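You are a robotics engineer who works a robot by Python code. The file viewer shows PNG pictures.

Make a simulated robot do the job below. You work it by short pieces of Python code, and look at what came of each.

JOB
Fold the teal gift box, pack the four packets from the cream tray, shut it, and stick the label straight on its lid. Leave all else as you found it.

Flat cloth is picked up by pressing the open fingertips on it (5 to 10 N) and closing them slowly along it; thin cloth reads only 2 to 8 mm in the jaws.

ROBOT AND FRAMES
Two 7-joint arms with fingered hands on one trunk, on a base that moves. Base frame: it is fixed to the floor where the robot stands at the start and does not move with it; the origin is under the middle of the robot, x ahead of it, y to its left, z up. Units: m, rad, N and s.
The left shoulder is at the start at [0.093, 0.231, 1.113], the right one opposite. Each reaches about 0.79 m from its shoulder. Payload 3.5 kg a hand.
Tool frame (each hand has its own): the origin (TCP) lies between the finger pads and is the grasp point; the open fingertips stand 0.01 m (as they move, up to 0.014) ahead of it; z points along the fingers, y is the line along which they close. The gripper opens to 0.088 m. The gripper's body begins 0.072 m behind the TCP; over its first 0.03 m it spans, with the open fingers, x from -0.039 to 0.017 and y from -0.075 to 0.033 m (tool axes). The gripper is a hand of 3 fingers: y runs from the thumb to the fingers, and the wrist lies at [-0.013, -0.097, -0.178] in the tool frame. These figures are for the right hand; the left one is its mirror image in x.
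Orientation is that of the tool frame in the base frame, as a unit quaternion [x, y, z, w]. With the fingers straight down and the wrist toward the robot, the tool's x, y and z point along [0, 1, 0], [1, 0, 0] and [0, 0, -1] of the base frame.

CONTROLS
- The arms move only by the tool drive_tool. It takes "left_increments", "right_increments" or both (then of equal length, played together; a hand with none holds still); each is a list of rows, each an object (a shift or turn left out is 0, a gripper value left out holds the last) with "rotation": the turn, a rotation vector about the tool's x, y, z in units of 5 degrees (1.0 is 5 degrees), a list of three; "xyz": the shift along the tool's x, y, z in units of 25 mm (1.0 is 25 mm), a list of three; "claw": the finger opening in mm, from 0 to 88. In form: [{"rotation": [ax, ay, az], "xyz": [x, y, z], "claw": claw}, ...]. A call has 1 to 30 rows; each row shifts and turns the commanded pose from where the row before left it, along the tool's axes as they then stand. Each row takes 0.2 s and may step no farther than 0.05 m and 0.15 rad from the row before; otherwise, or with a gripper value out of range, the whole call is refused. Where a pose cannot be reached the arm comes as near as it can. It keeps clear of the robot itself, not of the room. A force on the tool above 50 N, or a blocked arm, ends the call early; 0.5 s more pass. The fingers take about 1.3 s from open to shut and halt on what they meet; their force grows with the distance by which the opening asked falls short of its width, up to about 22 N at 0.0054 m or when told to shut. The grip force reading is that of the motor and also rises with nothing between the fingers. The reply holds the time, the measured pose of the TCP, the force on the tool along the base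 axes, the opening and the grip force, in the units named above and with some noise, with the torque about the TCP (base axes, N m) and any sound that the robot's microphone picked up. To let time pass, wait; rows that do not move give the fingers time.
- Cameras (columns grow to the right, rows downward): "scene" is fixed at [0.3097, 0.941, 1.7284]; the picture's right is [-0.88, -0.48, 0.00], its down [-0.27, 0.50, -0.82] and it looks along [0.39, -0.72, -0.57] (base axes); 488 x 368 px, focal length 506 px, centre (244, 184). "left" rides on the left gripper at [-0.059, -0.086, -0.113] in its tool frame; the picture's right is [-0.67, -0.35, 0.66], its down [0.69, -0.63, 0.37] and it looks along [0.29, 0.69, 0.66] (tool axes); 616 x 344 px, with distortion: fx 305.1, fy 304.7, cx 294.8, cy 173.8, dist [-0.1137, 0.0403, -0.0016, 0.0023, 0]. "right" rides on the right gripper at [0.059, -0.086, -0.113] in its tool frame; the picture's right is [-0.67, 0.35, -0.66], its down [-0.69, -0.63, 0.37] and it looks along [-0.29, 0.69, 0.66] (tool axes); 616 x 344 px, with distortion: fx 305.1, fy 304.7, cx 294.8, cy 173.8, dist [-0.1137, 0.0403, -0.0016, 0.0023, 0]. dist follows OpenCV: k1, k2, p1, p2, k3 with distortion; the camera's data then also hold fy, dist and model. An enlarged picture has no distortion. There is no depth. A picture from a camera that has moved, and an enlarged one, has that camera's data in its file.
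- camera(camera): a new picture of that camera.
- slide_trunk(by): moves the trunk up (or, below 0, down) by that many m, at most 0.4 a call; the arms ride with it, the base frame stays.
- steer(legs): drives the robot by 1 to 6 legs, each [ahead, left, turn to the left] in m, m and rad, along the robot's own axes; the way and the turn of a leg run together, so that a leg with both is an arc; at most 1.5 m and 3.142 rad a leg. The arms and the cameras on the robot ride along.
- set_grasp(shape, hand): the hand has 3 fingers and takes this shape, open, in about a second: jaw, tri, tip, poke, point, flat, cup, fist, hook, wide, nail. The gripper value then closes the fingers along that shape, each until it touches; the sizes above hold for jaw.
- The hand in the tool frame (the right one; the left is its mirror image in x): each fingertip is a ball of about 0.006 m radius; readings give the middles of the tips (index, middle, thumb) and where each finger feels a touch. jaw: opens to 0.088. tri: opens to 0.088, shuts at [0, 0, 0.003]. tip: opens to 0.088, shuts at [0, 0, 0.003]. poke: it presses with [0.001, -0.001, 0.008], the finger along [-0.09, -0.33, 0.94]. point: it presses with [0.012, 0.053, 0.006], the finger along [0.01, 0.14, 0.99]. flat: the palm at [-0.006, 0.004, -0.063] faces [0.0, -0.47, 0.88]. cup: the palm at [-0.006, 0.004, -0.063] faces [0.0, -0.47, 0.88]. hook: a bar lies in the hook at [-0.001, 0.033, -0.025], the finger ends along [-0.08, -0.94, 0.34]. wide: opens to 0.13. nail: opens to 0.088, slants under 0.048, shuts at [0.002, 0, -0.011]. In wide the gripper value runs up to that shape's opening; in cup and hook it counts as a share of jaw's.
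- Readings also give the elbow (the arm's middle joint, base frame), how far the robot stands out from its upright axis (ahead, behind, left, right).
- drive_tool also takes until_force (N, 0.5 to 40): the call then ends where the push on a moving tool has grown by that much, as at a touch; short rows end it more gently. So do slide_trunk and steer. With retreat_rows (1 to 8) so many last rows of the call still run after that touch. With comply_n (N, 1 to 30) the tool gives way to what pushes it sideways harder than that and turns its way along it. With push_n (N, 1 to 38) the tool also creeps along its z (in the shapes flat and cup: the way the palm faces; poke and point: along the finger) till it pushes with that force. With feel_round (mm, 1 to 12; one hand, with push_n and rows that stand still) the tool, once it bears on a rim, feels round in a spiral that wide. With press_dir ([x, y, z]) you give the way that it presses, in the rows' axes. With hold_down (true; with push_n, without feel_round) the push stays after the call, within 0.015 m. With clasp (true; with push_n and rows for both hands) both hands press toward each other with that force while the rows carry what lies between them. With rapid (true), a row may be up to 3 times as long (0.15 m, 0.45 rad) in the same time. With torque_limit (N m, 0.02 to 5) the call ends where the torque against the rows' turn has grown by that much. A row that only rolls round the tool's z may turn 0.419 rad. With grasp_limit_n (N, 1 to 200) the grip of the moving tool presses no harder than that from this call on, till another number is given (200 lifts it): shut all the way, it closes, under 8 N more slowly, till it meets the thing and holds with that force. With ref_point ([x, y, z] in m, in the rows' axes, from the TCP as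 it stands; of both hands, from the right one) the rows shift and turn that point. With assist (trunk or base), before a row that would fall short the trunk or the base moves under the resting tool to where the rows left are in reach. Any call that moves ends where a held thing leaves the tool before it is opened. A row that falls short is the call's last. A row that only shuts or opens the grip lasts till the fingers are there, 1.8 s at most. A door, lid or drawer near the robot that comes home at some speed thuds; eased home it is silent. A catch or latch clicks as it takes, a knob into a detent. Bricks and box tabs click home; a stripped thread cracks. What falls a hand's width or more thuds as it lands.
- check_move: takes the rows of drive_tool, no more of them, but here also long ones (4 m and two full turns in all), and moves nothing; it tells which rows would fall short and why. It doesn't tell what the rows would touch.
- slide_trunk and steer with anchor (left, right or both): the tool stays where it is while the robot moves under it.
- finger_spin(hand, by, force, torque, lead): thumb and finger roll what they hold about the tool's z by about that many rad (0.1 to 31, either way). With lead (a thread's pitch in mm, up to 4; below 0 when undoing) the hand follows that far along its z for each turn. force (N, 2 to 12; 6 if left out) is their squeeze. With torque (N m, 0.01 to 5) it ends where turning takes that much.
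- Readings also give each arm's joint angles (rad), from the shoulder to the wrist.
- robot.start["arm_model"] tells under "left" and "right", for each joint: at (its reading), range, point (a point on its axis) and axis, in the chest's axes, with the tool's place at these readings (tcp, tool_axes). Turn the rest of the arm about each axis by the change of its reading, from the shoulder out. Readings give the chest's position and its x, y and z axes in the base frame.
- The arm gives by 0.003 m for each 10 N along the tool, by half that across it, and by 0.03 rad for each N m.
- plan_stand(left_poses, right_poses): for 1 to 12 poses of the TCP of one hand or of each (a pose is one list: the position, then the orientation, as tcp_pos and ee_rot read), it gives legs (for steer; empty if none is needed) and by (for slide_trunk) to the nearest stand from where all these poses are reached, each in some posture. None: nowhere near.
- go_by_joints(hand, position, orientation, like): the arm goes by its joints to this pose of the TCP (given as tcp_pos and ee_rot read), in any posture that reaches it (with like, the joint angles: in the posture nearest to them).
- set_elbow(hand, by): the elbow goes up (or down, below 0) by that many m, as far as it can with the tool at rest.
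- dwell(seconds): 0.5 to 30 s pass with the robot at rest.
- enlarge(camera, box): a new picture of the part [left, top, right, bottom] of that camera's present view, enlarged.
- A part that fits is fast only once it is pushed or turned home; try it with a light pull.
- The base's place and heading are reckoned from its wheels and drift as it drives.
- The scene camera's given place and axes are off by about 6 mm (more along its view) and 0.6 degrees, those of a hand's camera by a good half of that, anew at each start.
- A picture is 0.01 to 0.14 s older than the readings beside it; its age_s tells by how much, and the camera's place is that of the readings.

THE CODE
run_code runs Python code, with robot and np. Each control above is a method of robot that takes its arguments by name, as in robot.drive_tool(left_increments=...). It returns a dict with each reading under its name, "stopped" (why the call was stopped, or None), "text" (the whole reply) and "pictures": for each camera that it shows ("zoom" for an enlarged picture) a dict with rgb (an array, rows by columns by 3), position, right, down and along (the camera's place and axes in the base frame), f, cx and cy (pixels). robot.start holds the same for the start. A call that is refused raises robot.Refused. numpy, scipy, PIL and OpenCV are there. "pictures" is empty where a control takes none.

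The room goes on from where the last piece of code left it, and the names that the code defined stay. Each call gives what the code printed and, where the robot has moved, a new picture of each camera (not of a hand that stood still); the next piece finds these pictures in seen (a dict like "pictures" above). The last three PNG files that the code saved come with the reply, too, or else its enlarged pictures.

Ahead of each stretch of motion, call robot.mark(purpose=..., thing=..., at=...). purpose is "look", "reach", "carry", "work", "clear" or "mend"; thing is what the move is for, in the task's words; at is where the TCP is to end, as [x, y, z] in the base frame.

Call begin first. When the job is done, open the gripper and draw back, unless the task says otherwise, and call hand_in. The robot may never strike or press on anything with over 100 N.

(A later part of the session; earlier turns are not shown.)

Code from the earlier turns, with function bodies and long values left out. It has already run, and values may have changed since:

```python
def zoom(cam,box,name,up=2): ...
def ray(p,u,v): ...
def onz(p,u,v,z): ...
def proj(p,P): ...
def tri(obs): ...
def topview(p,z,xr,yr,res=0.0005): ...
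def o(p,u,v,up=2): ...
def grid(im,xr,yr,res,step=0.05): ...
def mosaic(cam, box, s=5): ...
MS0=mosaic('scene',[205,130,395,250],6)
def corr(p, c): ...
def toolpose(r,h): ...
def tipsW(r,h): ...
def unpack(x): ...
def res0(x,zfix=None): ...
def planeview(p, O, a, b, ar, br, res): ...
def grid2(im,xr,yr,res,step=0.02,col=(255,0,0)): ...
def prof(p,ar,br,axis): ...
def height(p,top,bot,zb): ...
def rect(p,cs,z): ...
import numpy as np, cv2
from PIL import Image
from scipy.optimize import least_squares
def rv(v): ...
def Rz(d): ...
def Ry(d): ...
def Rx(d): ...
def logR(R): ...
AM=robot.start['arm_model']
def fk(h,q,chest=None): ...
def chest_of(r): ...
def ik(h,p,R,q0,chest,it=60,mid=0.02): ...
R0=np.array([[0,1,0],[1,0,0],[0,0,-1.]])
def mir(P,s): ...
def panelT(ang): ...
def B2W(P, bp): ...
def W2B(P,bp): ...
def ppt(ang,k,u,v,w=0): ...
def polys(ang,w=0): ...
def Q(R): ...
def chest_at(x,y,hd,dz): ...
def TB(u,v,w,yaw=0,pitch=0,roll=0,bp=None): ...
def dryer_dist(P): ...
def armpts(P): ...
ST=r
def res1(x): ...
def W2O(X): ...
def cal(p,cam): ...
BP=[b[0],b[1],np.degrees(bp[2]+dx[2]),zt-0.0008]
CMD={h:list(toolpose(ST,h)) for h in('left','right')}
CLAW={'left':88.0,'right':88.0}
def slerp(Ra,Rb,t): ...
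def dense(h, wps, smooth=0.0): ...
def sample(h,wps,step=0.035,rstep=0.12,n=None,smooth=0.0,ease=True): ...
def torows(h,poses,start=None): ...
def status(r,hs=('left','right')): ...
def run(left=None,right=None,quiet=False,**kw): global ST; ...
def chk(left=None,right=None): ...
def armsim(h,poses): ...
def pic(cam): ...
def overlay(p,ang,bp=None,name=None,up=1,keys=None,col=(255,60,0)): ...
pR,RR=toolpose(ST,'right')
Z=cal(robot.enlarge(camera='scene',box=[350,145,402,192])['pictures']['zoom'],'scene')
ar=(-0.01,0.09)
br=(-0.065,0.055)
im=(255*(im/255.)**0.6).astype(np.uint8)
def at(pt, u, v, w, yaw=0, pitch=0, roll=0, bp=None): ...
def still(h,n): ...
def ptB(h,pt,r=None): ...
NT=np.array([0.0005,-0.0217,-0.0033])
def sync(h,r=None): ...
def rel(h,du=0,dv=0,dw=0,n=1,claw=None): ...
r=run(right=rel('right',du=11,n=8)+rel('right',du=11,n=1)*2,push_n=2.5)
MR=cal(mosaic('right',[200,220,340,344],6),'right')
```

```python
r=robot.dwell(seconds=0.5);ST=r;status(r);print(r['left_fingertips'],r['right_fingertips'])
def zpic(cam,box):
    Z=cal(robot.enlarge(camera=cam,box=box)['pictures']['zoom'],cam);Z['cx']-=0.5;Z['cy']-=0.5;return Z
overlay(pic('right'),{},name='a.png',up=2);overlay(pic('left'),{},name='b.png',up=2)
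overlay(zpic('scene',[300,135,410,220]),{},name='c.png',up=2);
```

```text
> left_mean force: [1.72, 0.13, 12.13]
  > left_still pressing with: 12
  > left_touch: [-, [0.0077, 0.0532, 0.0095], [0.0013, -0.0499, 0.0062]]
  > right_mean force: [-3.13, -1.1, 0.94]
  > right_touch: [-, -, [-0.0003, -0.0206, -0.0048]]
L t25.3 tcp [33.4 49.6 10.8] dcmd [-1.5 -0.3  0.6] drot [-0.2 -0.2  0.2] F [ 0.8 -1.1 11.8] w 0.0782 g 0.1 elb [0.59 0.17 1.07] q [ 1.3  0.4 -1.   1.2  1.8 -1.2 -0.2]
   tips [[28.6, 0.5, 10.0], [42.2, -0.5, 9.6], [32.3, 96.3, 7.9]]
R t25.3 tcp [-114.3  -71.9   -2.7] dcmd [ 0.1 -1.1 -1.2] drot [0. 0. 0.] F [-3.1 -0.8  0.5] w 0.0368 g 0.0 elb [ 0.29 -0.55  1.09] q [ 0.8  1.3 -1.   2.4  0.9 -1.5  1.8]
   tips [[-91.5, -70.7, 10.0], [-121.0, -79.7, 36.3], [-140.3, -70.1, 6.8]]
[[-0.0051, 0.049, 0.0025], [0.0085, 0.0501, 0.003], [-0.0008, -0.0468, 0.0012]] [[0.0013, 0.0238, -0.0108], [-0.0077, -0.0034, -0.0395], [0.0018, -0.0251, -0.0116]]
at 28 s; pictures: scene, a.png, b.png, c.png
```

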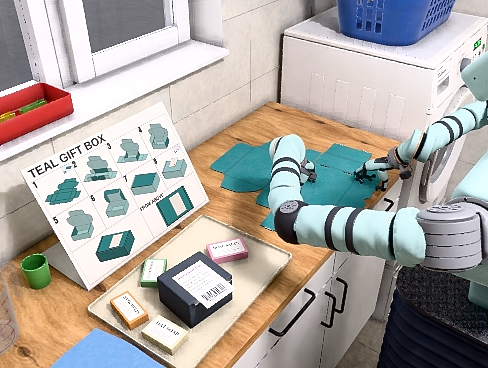

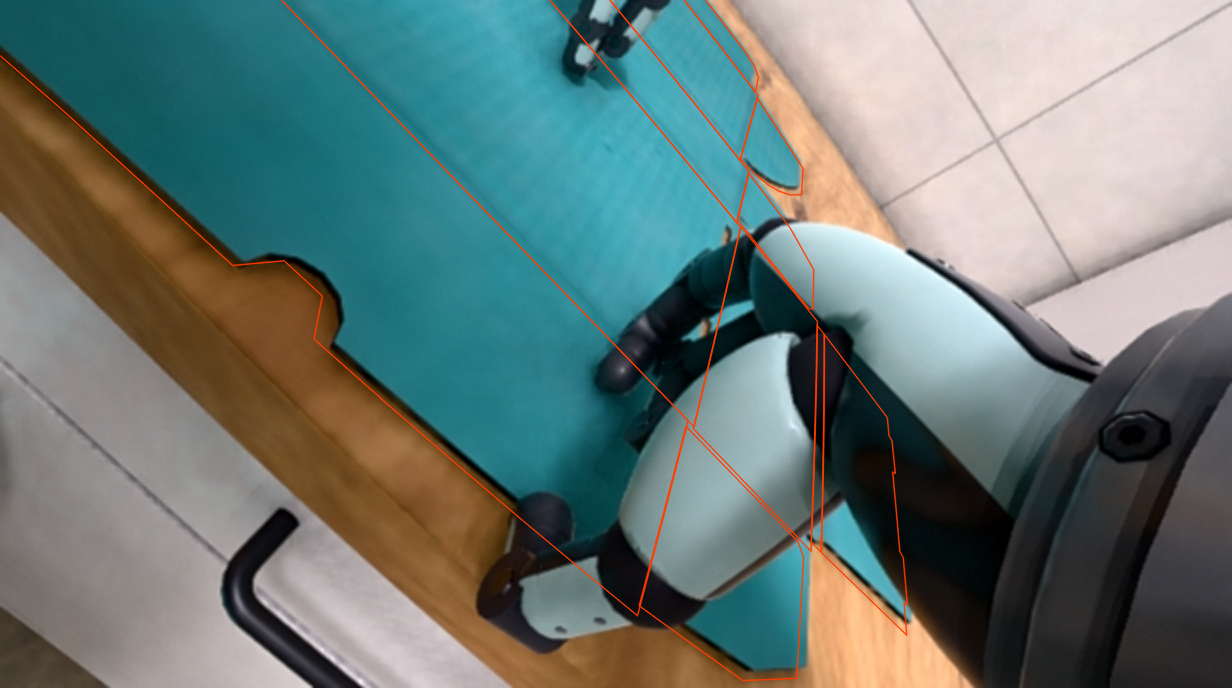

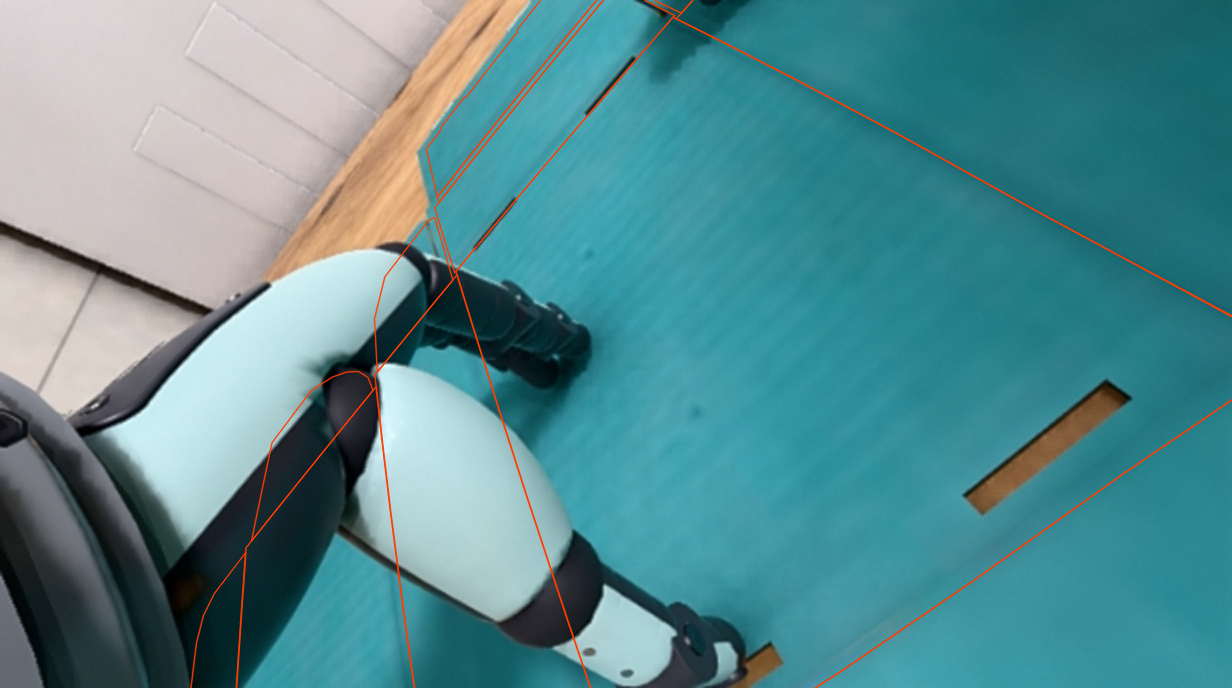

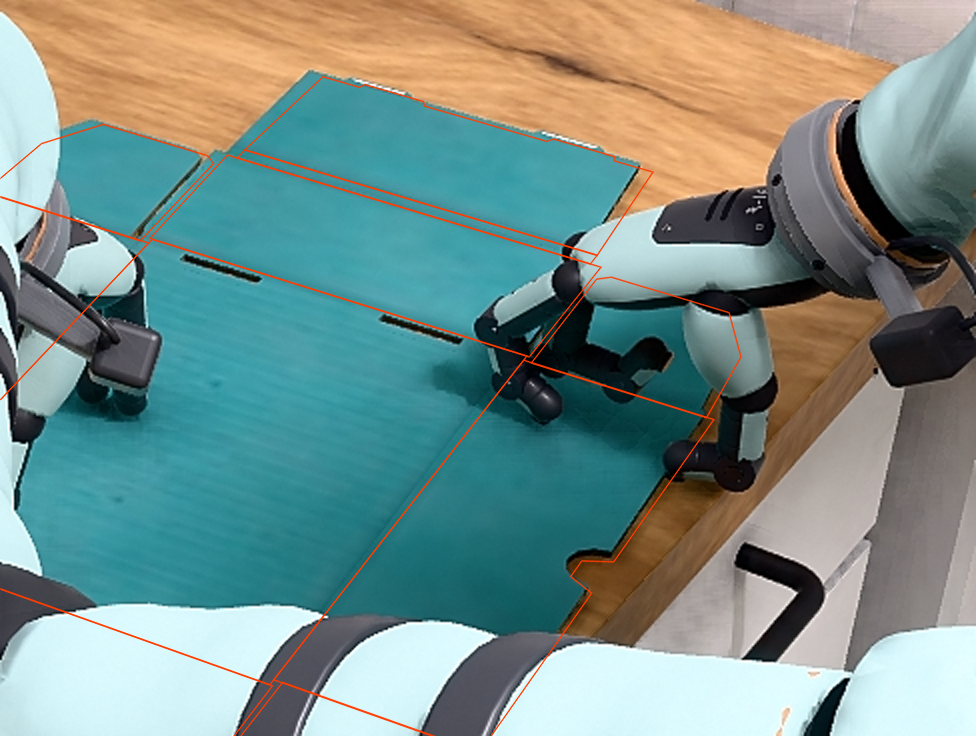

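```python
def fit(obs,ang0=None,free=(),pose=True,bp0=None,prior=None,verbose=True):
    ang0=dict(ang0 or {});bp0=list(BP if bp0 is None else bp0)
    def mk(x):
        b=list(bp0);i=0
        if pose: b[0]+=x[0]/1000;b[1]+=x[1]/1000;b[2]+=x[2];i=3
        a=dict(ang0)
        for j,k in enumerate(free): a[k]=ang0.get(k,0)+x[i+j]
        return b,a
    def f(x):
        b,a=mk(x);T=panelT(a);o=[]
        for p,k,pt,px,py in obs:
            X=B2W(T[k][0]@np.array([pt[0],pt[1],pt[2] if len(pt)>2 else 0.])+T[k][1],b)
            d=(X-p['position'])@p['along']
            o+=list((proj(p,X)[0]-[px,py])*d/p['f']*1000)
        if pose: o+=list(x[:3]/(prior or 30.))
        o+=list(x[3 if pose else 0:]/200.)
        return np.array(o)
    s=least_squares(f,np.zeros((3 if pose else 0)+len(free)));b,a=mk(s.x)
    if verbose: print('pose',np.round(b,4),'d',s.x[:3].round(1) if pose else '','ang',{k:round(float(v),1) for k,v in a.items()},'res',s.fun[:2*len(obs)].round(1))
    return b,a
def up(p,k):
    q=dict(p);q['f']=p['f']*k;q['cx']=(p['cx']+0.5)*k-0.5;q['cy']=(p['cy']+0.5)*k-0.5
    if 'fy' in p: q['fy']=p['fy']*k
    q['rgb']=cv2.resize(p['rgb'],None,fx=k,fy=k,interpolation=cv2.INTER_CUBIC);return q
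Z=up(zpic('scene',[300,135,410,220]),2);PL=up(pic('left'),2);PR=up(pic('right'),2)
b,a=fit([(Z,'base',(66,-250,.8),309,70),(Z,'base',(-66,-250,.8),640,164),(Z,'base',(38,-102.3,.8),221,268),(Z,'base',(-38,-102.3,.8),421,329),(Z,'base',(122,-173,.8),93,121),(PL,'base',(-38,102.3,.8),1047,447),(PR,'base',(-140,-10,.8),337,343)])
BP=b
n0=ptB('right',NT);print(n0)
def arcF(th,r,v): return (-71.6-r*np.cos(np.radians(th)),v,r*np.sin(np.radians(th)))
r0=-71.6-n0[0]
robot.mark(purpose='work',thing='teal gift box: fold the front wall up',at=at(NT,*arcF(35,66,n0[1]),0,-5)[0].tolist())
sync('right');R_=CMD['right'][1]
ps=[(B2W(np.array(arcF(th,r0-1.2,n0[1]))+[0,0,n0[2]],BP)-R_@NT,R_) for th in(1.5,4,8,13,19,25,31,35)]
r=run(right=ps+ps[-1:]*2);print(ptB('right',NT))
zoom('scene',[340,140,410,200],'b.png');
```

```text
pose [ 0.6749 -0.2393 -3.1316  0.8806] d [ 2.2 -1.3  0.8] ang {} res [ 0.3  0.1  0.1 -0.3 -0.   0.1 -0.   0.  -0.5 -0.6  0.  -0.3 -0.3 -0.2]
[-139.3951  -68.3421   -1.2306]
  > left_mean force: [1.56, -0.65, 11.92]
  > left_still pressing with: 12
  > left_touch: [-, [0.0076, 0.0523, 0.0087], [0.0007, -0.0487, 0.0063]]
  > right_mean force: [-0.18, 0.18, 0.12]
  > right joints allow a turn about the tool's z of: [0.698, -5.411]
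R t34.0 tcp [-103.   -68.1   35.5] dcmd [1.2 1.1 0. ] drot [-0.1 -0.2 -0.2] F [0.5 0.1 0.3] w 0.0369 g 0.0 elb [ 0.31 -0.55  1.11] q [ 0.9  1.3 -1.   2.4  1.  -1.5  1.8]
   tips [[-80.2, -67.2, 48.3], [-110.0, -75.7, 74.5], [-128.5, -66.6, 45.6]]
[-124.9358  -67.1537   36.874 ]
at 35 s; pictures: scene, right, b.png
```

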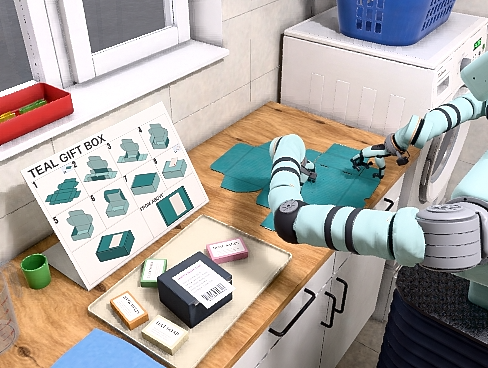

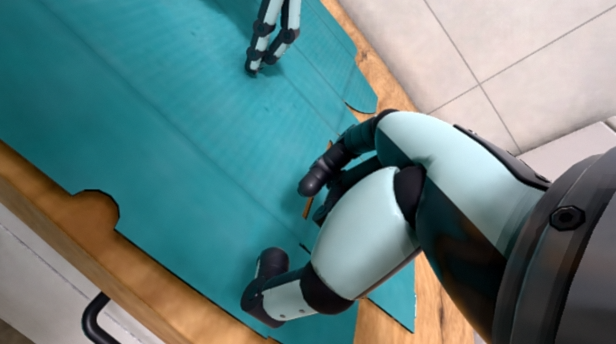

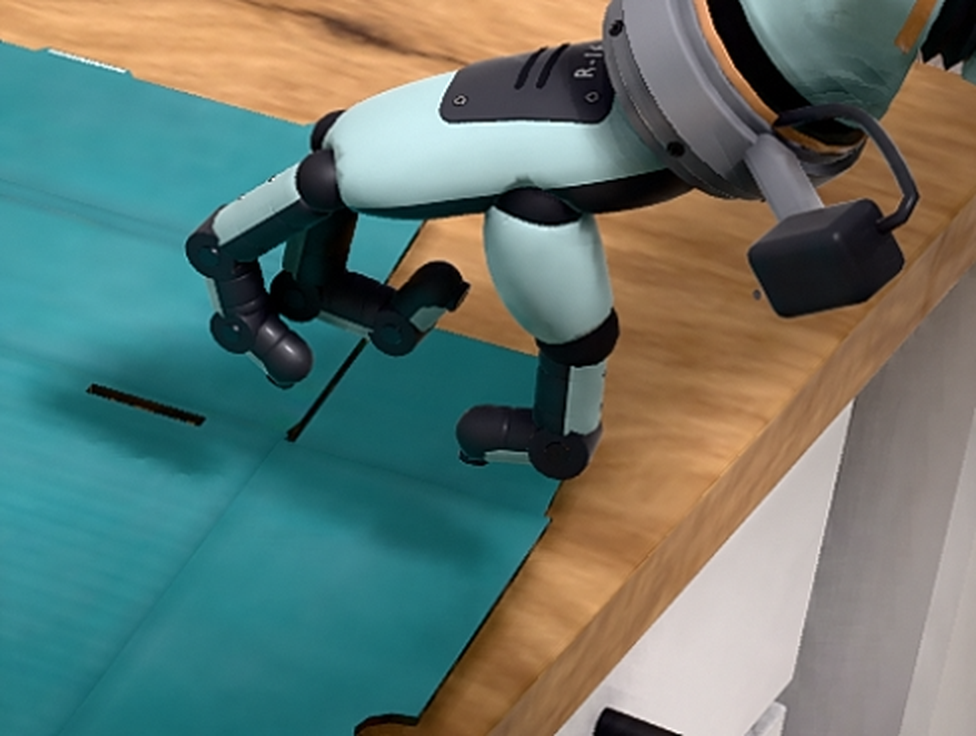

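```python
Z=zpic('scene',[340,160,400,215]);overlay(Z,{},name='a.png',up=2)
Z2=zpic('right',[40,130,300,344]);overlay(Z2,{},name='b.png',up=2)
Z3=zpic('scene',[368,160,388,176]);im=(255*(Z3['rgb']/255.)**0.5).astype(np.uint8);Image.fromarray(im).resize((976,736),Image.LANCZOS).save('c.png')
```

```text
at 39 s; pictures: a.png, b.png, c.png
```

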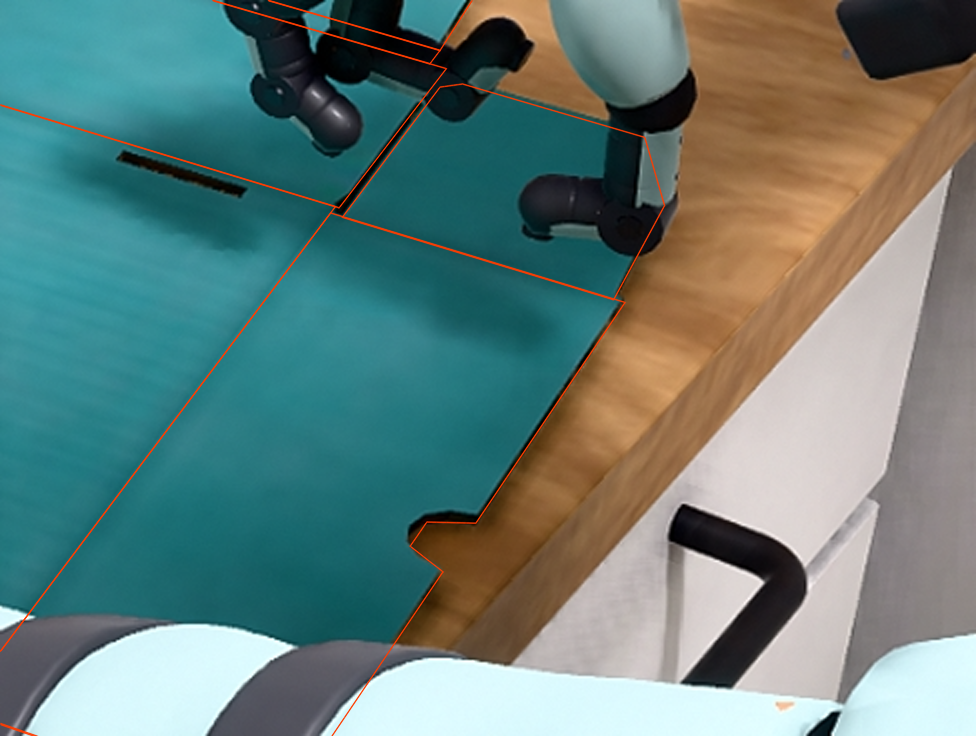

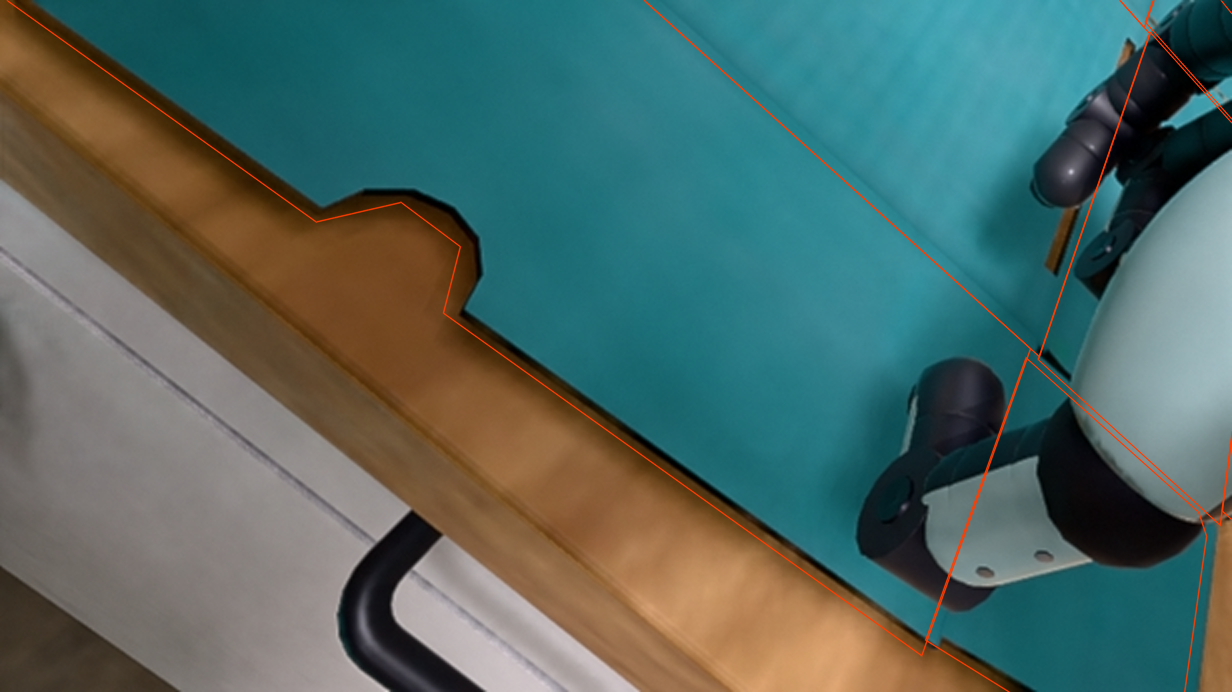

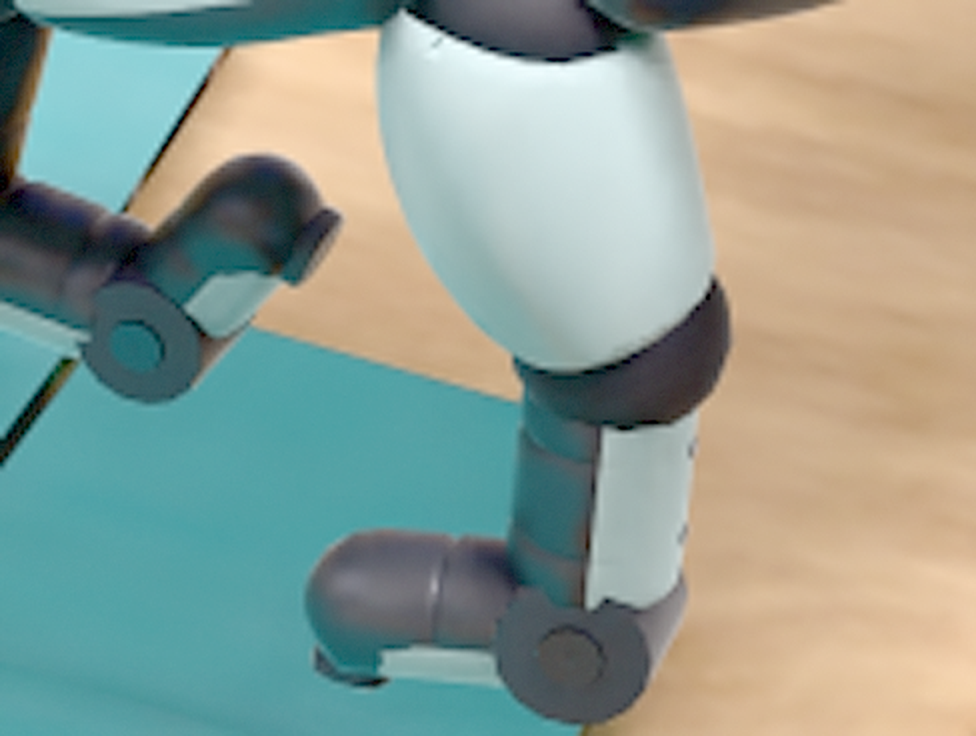

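```python
Zu=up(Z,2);Z2u=up(Z2,2)
Z4=up(zpic('scene',[300,135,410,220]),2);Image.fromarray(Z4['rgb']).save('a.png')
Z5=up(zpic('right',[200,130,440,344]),2);Image.fromarray(Z5['rgb']).save('b.png')
Image.fromarray(Zu['rgb']).save('c.png')
```

```text
at 42 s; pictures: a.png, b.png, c.png
```

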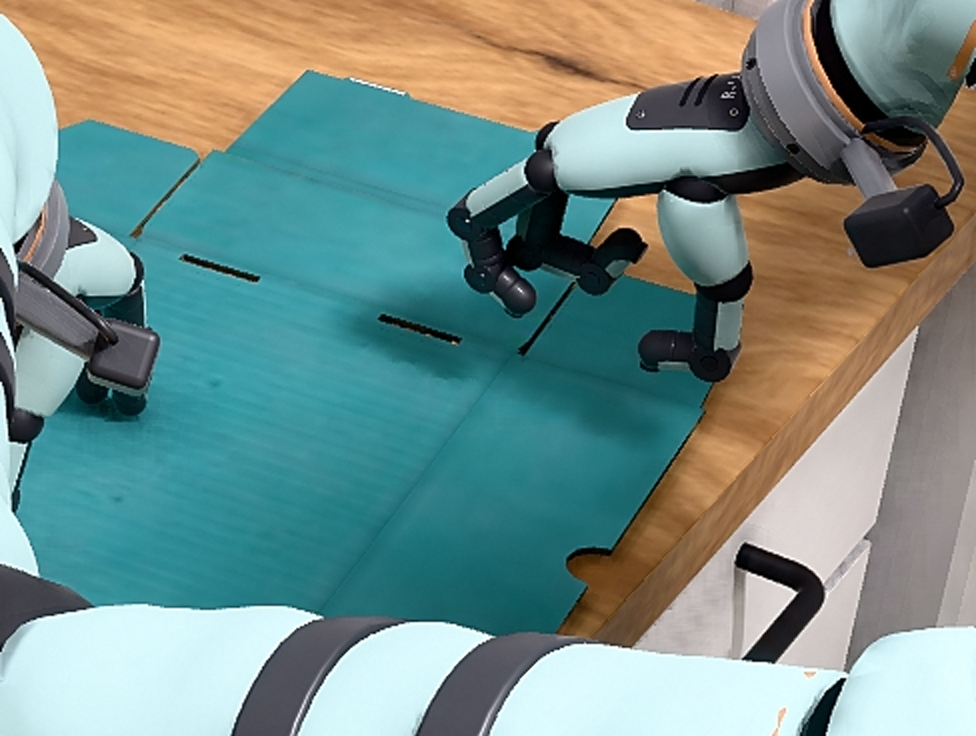

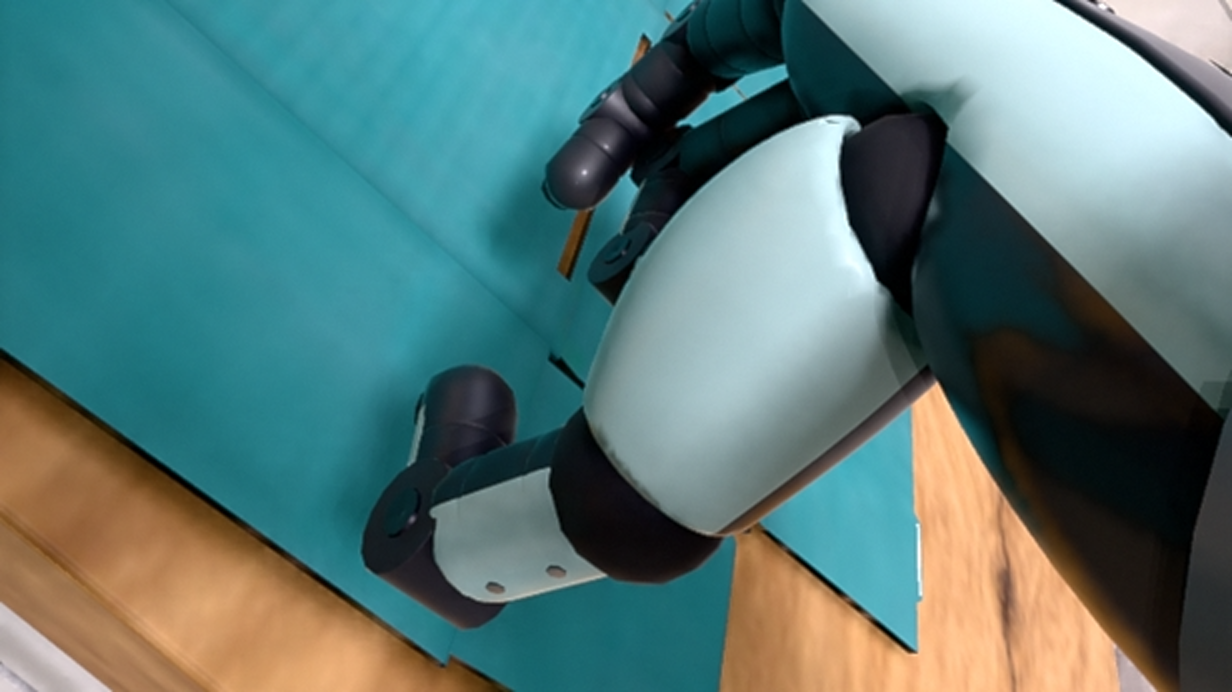

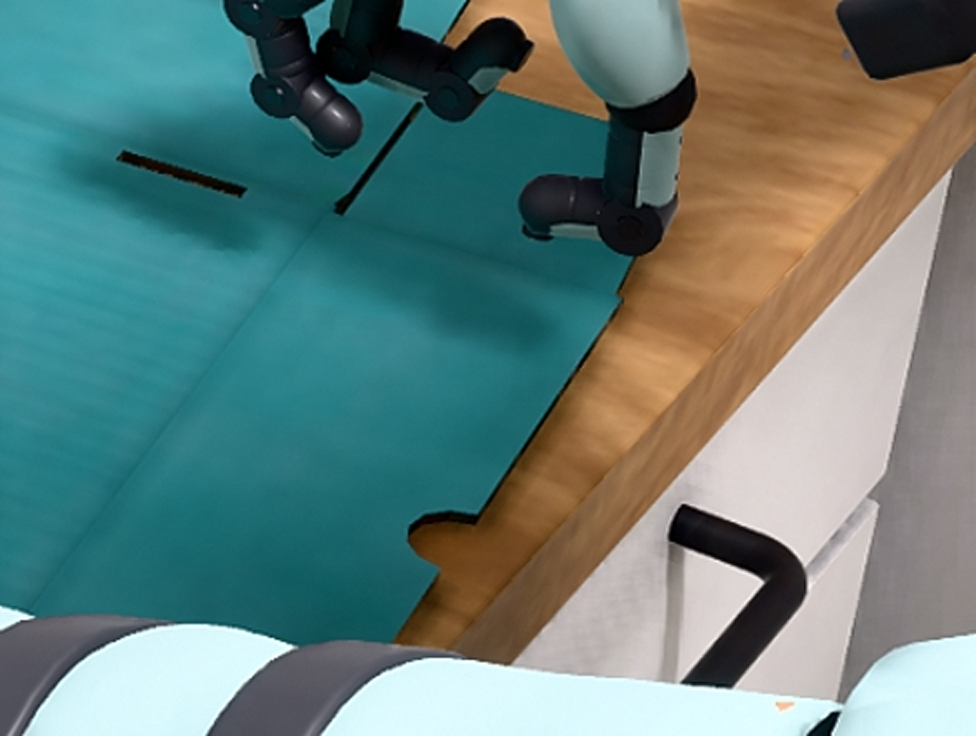

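```python
robot.mark(purpose='mend',thing='teal gift box front wall: get the nail under it',at=at(NT,-137,22,6,0,-3)[0].tolist())
sync('right')
ps=sample('right',[at(NT,-146,15,14,0,-3),at(NT,-146.5,22,3,0,-3)],step=0.025,smooth=0.01)
chk(right=ps)
r=run(right=ps,quiet=True);print(ptB('right',NT))
r=run(right=rel('right',dw=-7,n=5),until_force=3);print(ptB('right',NT))
r=run(right=still('right',3)+rel('right',du=11,n=6)+rel('right',du=11,n=1),push_n=4.5);print(ptB('right',NT))
Za=zpic('scene',[345,180,395,218])
r=run(right=rel('right',du=1.0,dw=9,n=3)+rel('right',du=1.0,dw=9,n=1));print(ptB('right',NT))
Zb=zpic('right',[130,190,380,344])
Zc=zpic('scene',[330,165,400,218])
overlay(Za,{},name='a.png',up=2);overlay(Zb,{},name='b.png',up=2);overlay(Zc,{},name='c.png',up=2);
```

```text
6 rows; every row is in reach
right fingertips at the last pose, as now bent (base frame): [[0.574, -0.212, 0.893], [0.545, -0.218, 0.921], [0.525, -0.209, 0.892]]
[-147.5331   21.805     2.2887]
STOPPED: stopped in row 5 (right hand): the force on the tool changed by as much as was asked; the commanded pose now lies on the row's line, as far along as the tool got
  > left_still pressing with: 12
  > left_touch: [-, [0.0065, 0.0536, 0.0093], [0.002, -0.049, 0.0058]]
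  > right_touch: [[0.0047, 0.0225, -0.0046], -, -]
  > right joints allow a turn about the tool's z of: [0.524, -5.585]
  > stopped in row 5 (right hand): the force on the tool changed by as much as was asked; the commanded pose now lies on the row's line, as far along as the tool got
R t46.7 tcp [-125.7   22.6   -2.9] dcmd [-1.1  1.1  3.2] drot [-0.2 -0.5  0.5] F [ 0.5 -1.1  3.8] w 0.0367 g 0.0 elb [ 0.37 -0.49  1.04] q [ 0.9  0.9 -1.1  2.4  1.  -1.9  2. ]
   tips [[-102.6, 24.1, 9.3], [-131.5, 15.0, 36.3], [-150.9, 23.5, 7.8]]
[-147.598    22.9647   -0.9731]
  > left_still pressing with: 12
  > left_touch: [-, [0.0074, 0.0528, 0.0088], [0.0017, -0.0486, 0.0053]]
  > right_touch: [[0.0038, 0.0215, -0.0039], -, [-0.0023, -0.0233, -0.0053]]
  > right joints allow a turn about the tool's z of: [0.524, -5.585]
R t49.6 tcp [-116.5   21.    -3.3] dcmd [-1.8 -1.6 -0.4] drot [0.1 0.2 0. ] F [-7.4 -1.6  5.1] w 0.0382 g 10.9 elb [ 0.37 -0.49  1.04] q [ 0.9  0.9 -1.1  2.4  1.  -1.9  2. ]
   tips [[-93.0, 22.2, 8.2], [-122.1, 13.3, 35.9], [-144.8, 20.6, 6.3]]
[-138.3882   21.3616   -1.279 ]
  > left_still pressing with: 12
  > left_touch: [-, [0.0072, 0.0515, 0.01], [0.0019, -0.0491, 0.0061]]
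  > right joints allow a turn about the tool's z of: [0.524, -5.585]
R t51.7 tcp [-111.8   22.2    3.9] dcmd [ 3.7  1.2 -1.8] drot [0.1 0.1 0.1] F [ 0.4  0.  -0.6] w 0.0349 g 0.1 elb [ 0.37 -0.49  1.04] q [ 1.   0.9 -1.1  2.4  1.  -1.9  2. ]
   tips [[-88.1, 23.6, 16.2], [-117.5, 15.1, 43.3], [-133.0, 23.1, 16.5]]
[-133.6419   22.4873    5.9541]
at 53 s; pictures: scene, right, a.png, b.png, c.png
```

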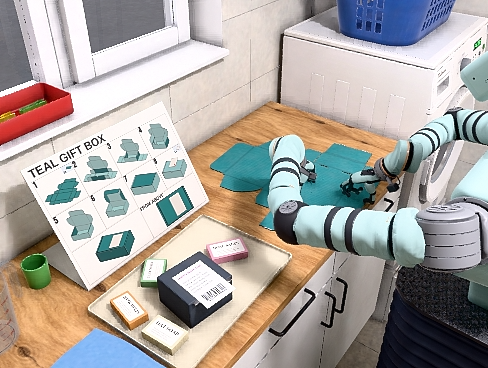

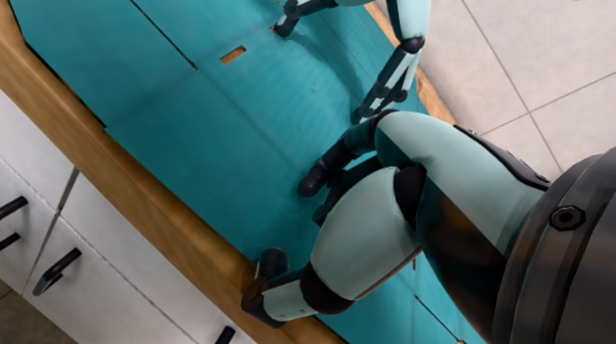

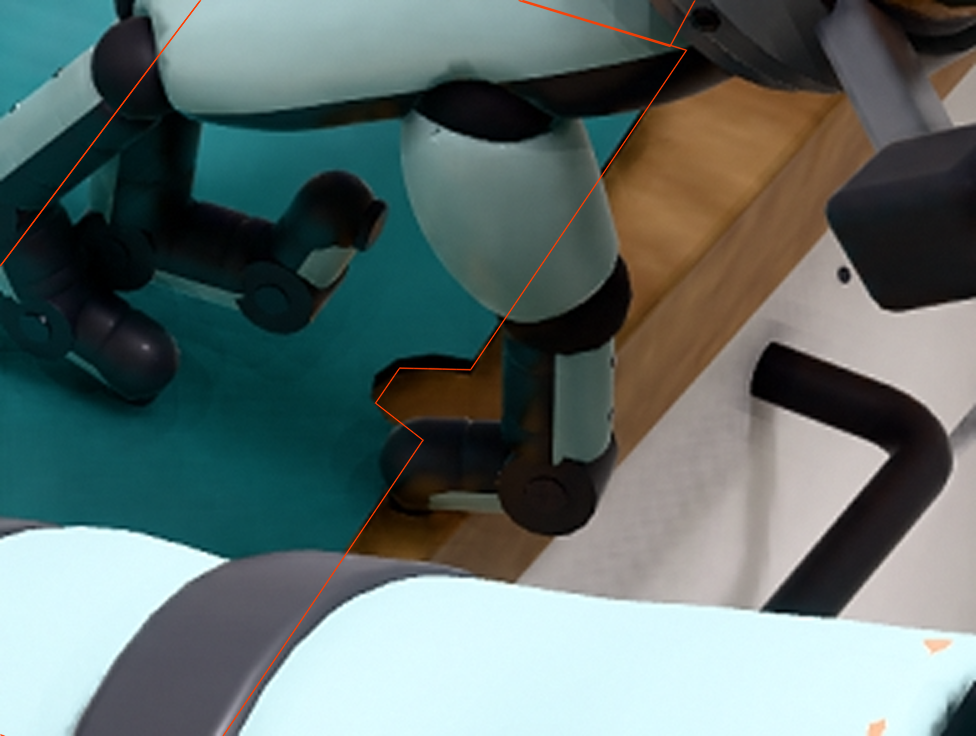

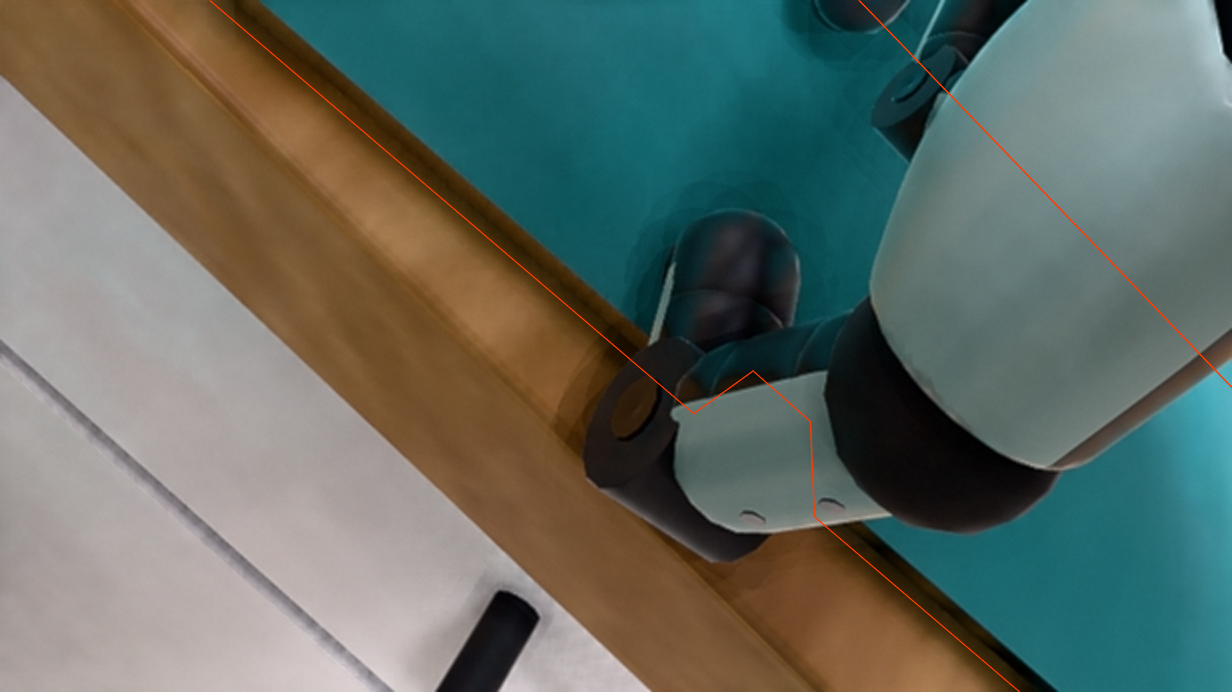

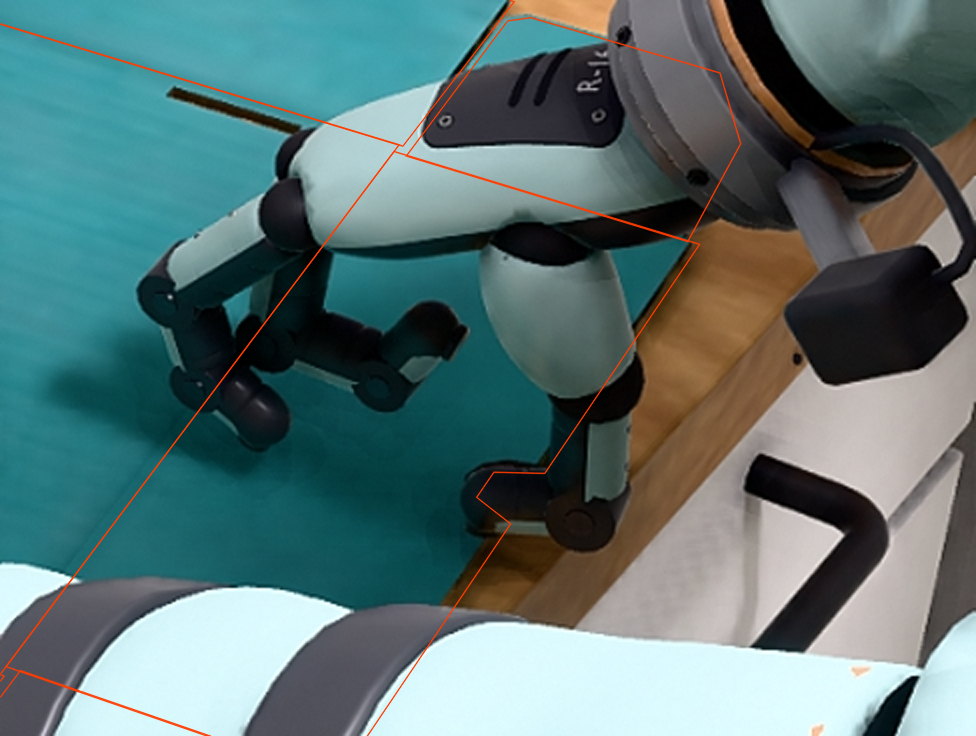

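```python
PRa=up(pic('right'),2);PLa=up(pic('left'),2);Z4=up(zpic('scene',[300,135,410,220]),2)
xr=(0.44,0.62);yr=(-0.45,0.15)
Image.fromarray(grid2(topview(cal(MS0,'scene'),0.880,xr,yr,0.0005),xr,yr,0.0005,0.02)).save('a.png')
overlay(PLa,{},name='b.png');overlay(Z4,{},name='c.png')
BPn=[0.570,-0.205,-9.3,BP[3]]
def palm(th,rho=91,vt=92,s=10,yaw=0,bp=None,side=1,thh=None):
    # left hand (side=1) with its fingers under the lid, lid raised by th
    bp=bp or BP;s_=np.radians(s)
    z=np.array([0,-side*np.cos(s_),-np.sin(s_)]);y=np.array([0,side*np.sin(s_),-np.cos(s_)]);R=np.stack([np.cross(y,z),y,z],1)
    R=Ry(-(th if thh is None else thh))@Rz(yaw*side)@R
    tip=np.array([71.6,0,0])+Ry(-th)@np.array([rho,side*vt,-7.0])
    Rw=Rz(bp[2])@R
    return B2W(tip,bp)-Rw@np.array([0.002*side,0.0495,0.003]),Rw
rng=np.random.default_rng(0)
def ikm(h,p,R,c,n=12,q0=None):
    rg=np.array(AM[h]['range']);S=[]
    for i in range(n):
        s=np.array(q0 if q0 is not None else ST[h+'_joint angles'])
        if i: s=s.copy();s[4:]=rng.uniform(rg[4:,0],rg[4:,1])
        q,e,P=ik(h,p,R,s,c,80)
        if not any(np.abs(q-a[0]).max()<0.5 for a in S): S.append((q,e,P))
    return sorted(S,key=lambda a:a[1]>0.002)
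chN=chest_of(ST);rb=ST['robot x, y, heading']
def chest_for(x,y,hd):
    R=Rz(hd-np.degrees(rb[2]));return np.array([x,y,0])+R@(chN[0]-[rb[0],rb[1],0]),R@chN[1]
c=chest_for(0.14,0.03,-20)
for th in(10,50,90):
    p,R=palm(th,bp=BPn)
    print(th,p)
    for q,e,P in ikm('left',p,R,c)[:4]: print('  ',q.round(1),round(e,3),P[3].round(2))
```

```text
10 [ 0.7378 -0.145   0.9384]
   [ 1.4  0.8 -1.3  1.3  2.2 -0.8  2.4] 0.0 [0.58 0.26 1.12]
   [ 1.  -0.1  0.4  1.3  2.8  2.1 -2.1] 0.0 [0.47 0.09 0.97]
   [ 1.   0.6 -0.7  1.3  1.8 -1.3  2.6] 0.0 [0.55 0.24 1.03]
   [ 1.2  0.7 -0.9  1.3 -1.8  1.1 -1.2] 0.0 [0.57 0.25 1.06]
50 [ 0.6817 -0.1358  0.9791]
   [ 0.8  0.6 -0.6  1.9  0.9 -1.   2.7] 0.0 [0.51 0.3  0.97]
   [ 0.6 -0.2  0.2  1.9  0.8 -1.6  2. ] 0.0 [0.37 0.11 0.9 ]
   [ 2.1  0.7 -2.4  1.9 -0.3 -0.7 -1.3] 0.0 [0.56 0.2  1.29]
   [ 1.8  0.9 -2.   1.9  0.  -0.6 -2. ] 0.0 [0.58 0.27 1.22]
90 [ 0.6129 -0.1245  0.9736]
   [ 0.2  0.  -0.3  2.   0.6 -0.6  1.3] 0.0 [0.31 0.22 0.85]
   [ 0.2  0.1 -0.3  2.  -2.8  0.6 -2. ] 0.001 [0.32 0.23 0.85]
   [ 1.6  0.8 -2.   2.1  2.   1.5  0.3] 0.0 [0.59 0.25 1.16]
   [ 0.5  0.6 -0.7  2.  -0.3 -0.6  2.8] 0.0 [0.44 0.33 0.92]
at 56 s; pictures: a.png, b.png, c.png
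```

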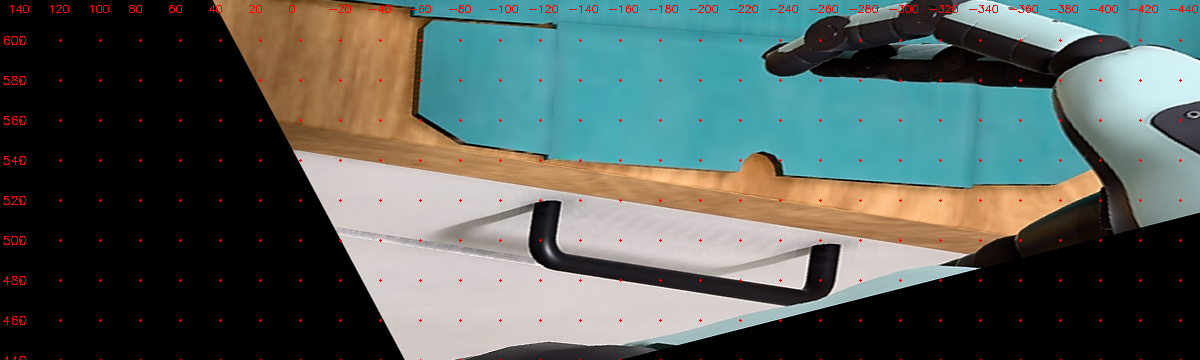

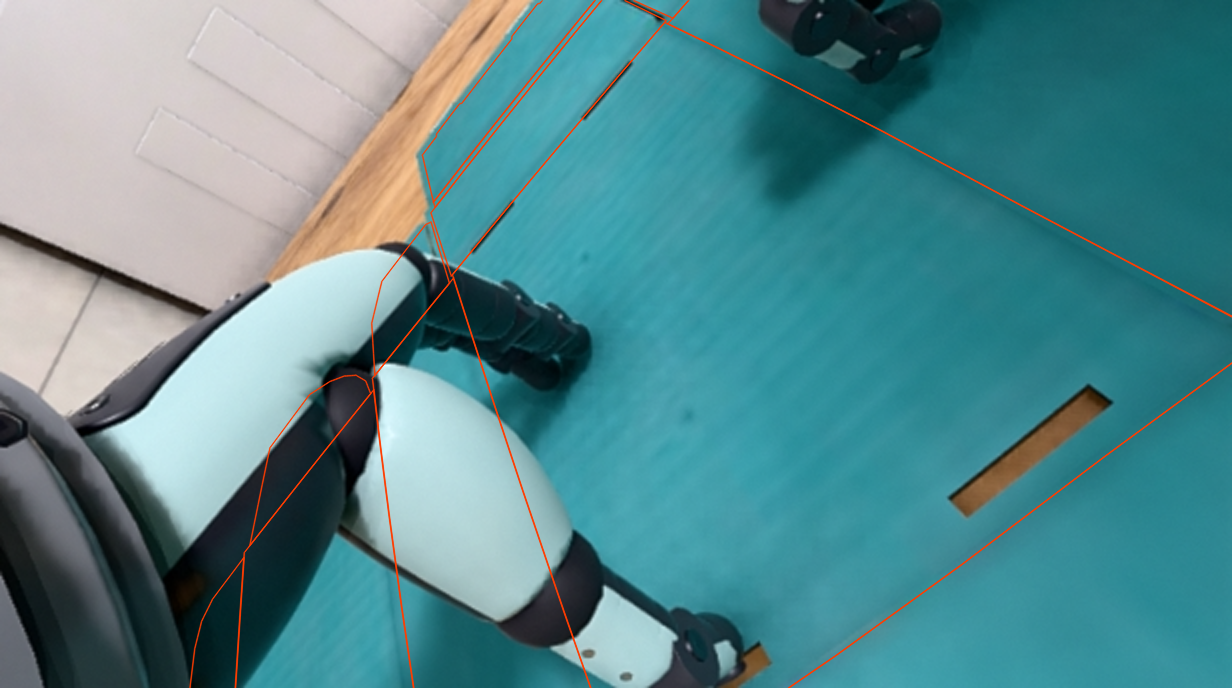

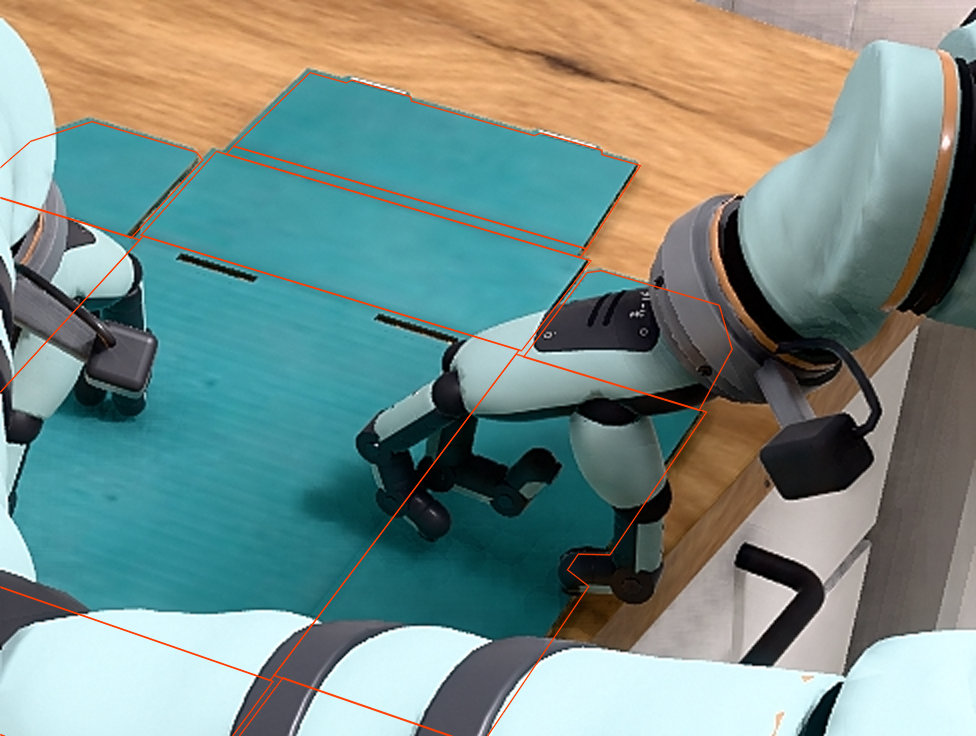

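```python
BP,_=fit([(Z4,'base',(66,-250,.8),305,70),(Z4,'base',(-66,-250,.8),635,163),(Z4,'base',(38,-102.3,.8),217,267),(Z4,'base',(122,-173,.8),89,120),(PLa,'base',(-38,102.3,.8),1030,451),(PLa,'base',(38,-102.3,.8),499,227)])
E0=np.array([0.5395,-0.12]);EA=-8.8
def edge_u(v,bp=None):
    bp=bp or BP;n=Rz(EA)[:2,0];a=B2W([0,v,0],bp)[:2];return ((E0-a)@n)/(Rz(bp[2])[:2,0]@n)*1000
print([round(edge_u(v),1) for v in(220,20,-106,-250)])
n=Rz(EA)[:2,0];tt=Rz(EA)[:2,1]
cen=np.array(BP[:2]);cn=cen+n*((E0-cen)@n+0.041)+tt*0.015
BPn=[cn[0],cn[1],EA,BP[3]];print(BPn,edge_u(0,BPn))
rb=ST['robot x, y, heading'];dth=BPn[2]-BP[2]
rn=cn+Rz(dth)[:2,:2]@(np.array(rb[:2])-cen);hd=np.degrees(rb[2])+dth;print(rn,hd)
c=chest_for(rn[0],rn[1],hd)
TH=np.array([0.0005,-0.0252,-0.0108])
T={'right':[at(TH,-133,-70,-9,30,-18,bp=BPn),at(TH,-133,-50,-9,15,-18,bp=BPn),at(TH,-30,-60,40,30,-10,bp=BPn),TB(-12,-10,9,10,bp=BPn),at(TH,-60,-243,-9,45,-18,bp=BPn),at(TH,0,-70,40,70,0,bp=BPn),at(TH,120,-160,30,70,0,bp=BPn)],
'left':[palm(8,bp=BPn),palm(90,bp=BPn),at(TH,-60,243,-9,-45,-18,bp=BPn),at(TH,0,70,40,-70,0,bp=BPn),(np.array([0.883,0.289,0.895]),Rz(28)@R0),(np.array([0.864,0.405,0.895]),Rz(66)@R0)]}
for h in T:
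    for p,R in T[h]:
        q,e,P=ik(h,p,R,ST[h+'_joint angles'],c,120);print(h[0],p.round(2),'err %.3f'%e,q.round(1),P[3].round(2),'dry %.2f'%dryer_dist(armpts(P)).min())
```

```text
pose [ 0.6763 -0.2394 -3.1103  0.8806] d [ 1.4 -0.1  0. ] ang {} res [ 0.4 -0.3  0.6 -0.4  0.1  0.  -0.3 -0.7  1.   0.2 -1.2  0.6]
[np.float64(-132.3), np.float64(-152.2), np.float64(-164.8), np.float64(-179.1)]
[np.float64(0.5674605729020777), np.float64(-0.20738435283538845), -8.8, np.float64(0.8806445960604489)] -41.00000000000001
[0.1109 0.0613] -17.148814202952245
r [ 0.45 -0.25  0.87] err 0.000 [ 0.7  1.4 -1.1  2.3  0.4 -0.5  1.2] [ 0.11 -0.49  1.11] dry 0.35
r [ 0.46 -0.23  0.87] err 0.000 [ 0.7  1.3 -1.1  2.4  0.4 -1.   1.6] [ 0.13 -0.48  1.08] dry 0.37
r [ 0.55 -0.25  0.91] err 0.000 [ 1.1  1.2 -1.1  2.   1.2 -0.8  0.7] [ 0.2  -0.47  1.12] dry 0.29
r [ 0.55 -0.22  0.89] err 0.000 [ 1.1  1.  -1.   2.   1.1 -1.4  1.4] [ 0.26 -0.43  1.08] dry 0.30
r [ 0.49 -0.42  0.87] err 0.000 [ 1.6  1.4 -2.3  1.5  0.4  0.7  0.7] [ 0.19 -0.47  1.22] dry 0.15
r [ 0.57 -0.25  0.91] err 0.000 [ 1.2  1.  -1.1  1.5  2.2 -1.1 -0.5] [ 0.26 -0.44  1.12] dry 0.25
r [ 0.67 -0.36  0.9 ] err 0.013 [ 1.3  0.4  0.3  0.4  1.3 -1.9 -0.9] [ 0.37 -0.32  1.09] dry 0.20
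l [ 0.74 -0.15  0.94] err 0.000 [ 1.4  0.5 -1.2  0.9  2.2 -1.   2.3] [0.54 0.22 1.1 ] dry 0.67
l [ 0.61 -0.13  0.97] err 0.000 [ 0.3 -0.1 -0.3  1.8  0.6 -0.6  1.3] [0.3  0.22 0.86] dry 0.68
l [0.56 0.02 0.87] err 0.000 [ 0.6  0.9 -0.9  2.2  0.7 -1.   1. ] [0.44 0.43 1.  ] dry 0.77
l [ 0.58 -0.16  0.91] err 0.000 [ 1.4  0.5 -1.2  1.5  1.5 -1.1  0.5] [0.54 0.22 1.09] dry 0.57
l [0.88 0.29 0.9 ] err 0.000 [ 1.2  0.9 -1.   0.9  1.2 -1.4  1.5] [0.53 0.36 1.1 ] dry 0.92
l [0.86 0.4  0.9 ] err 0.000 [ 1.2  0.9 -0.9  0.6  1.2 -1.6  2. ] [0.53 0.35 1.11] dry 0.92
at 56 s; pictures: none, as the robot has not moved
```

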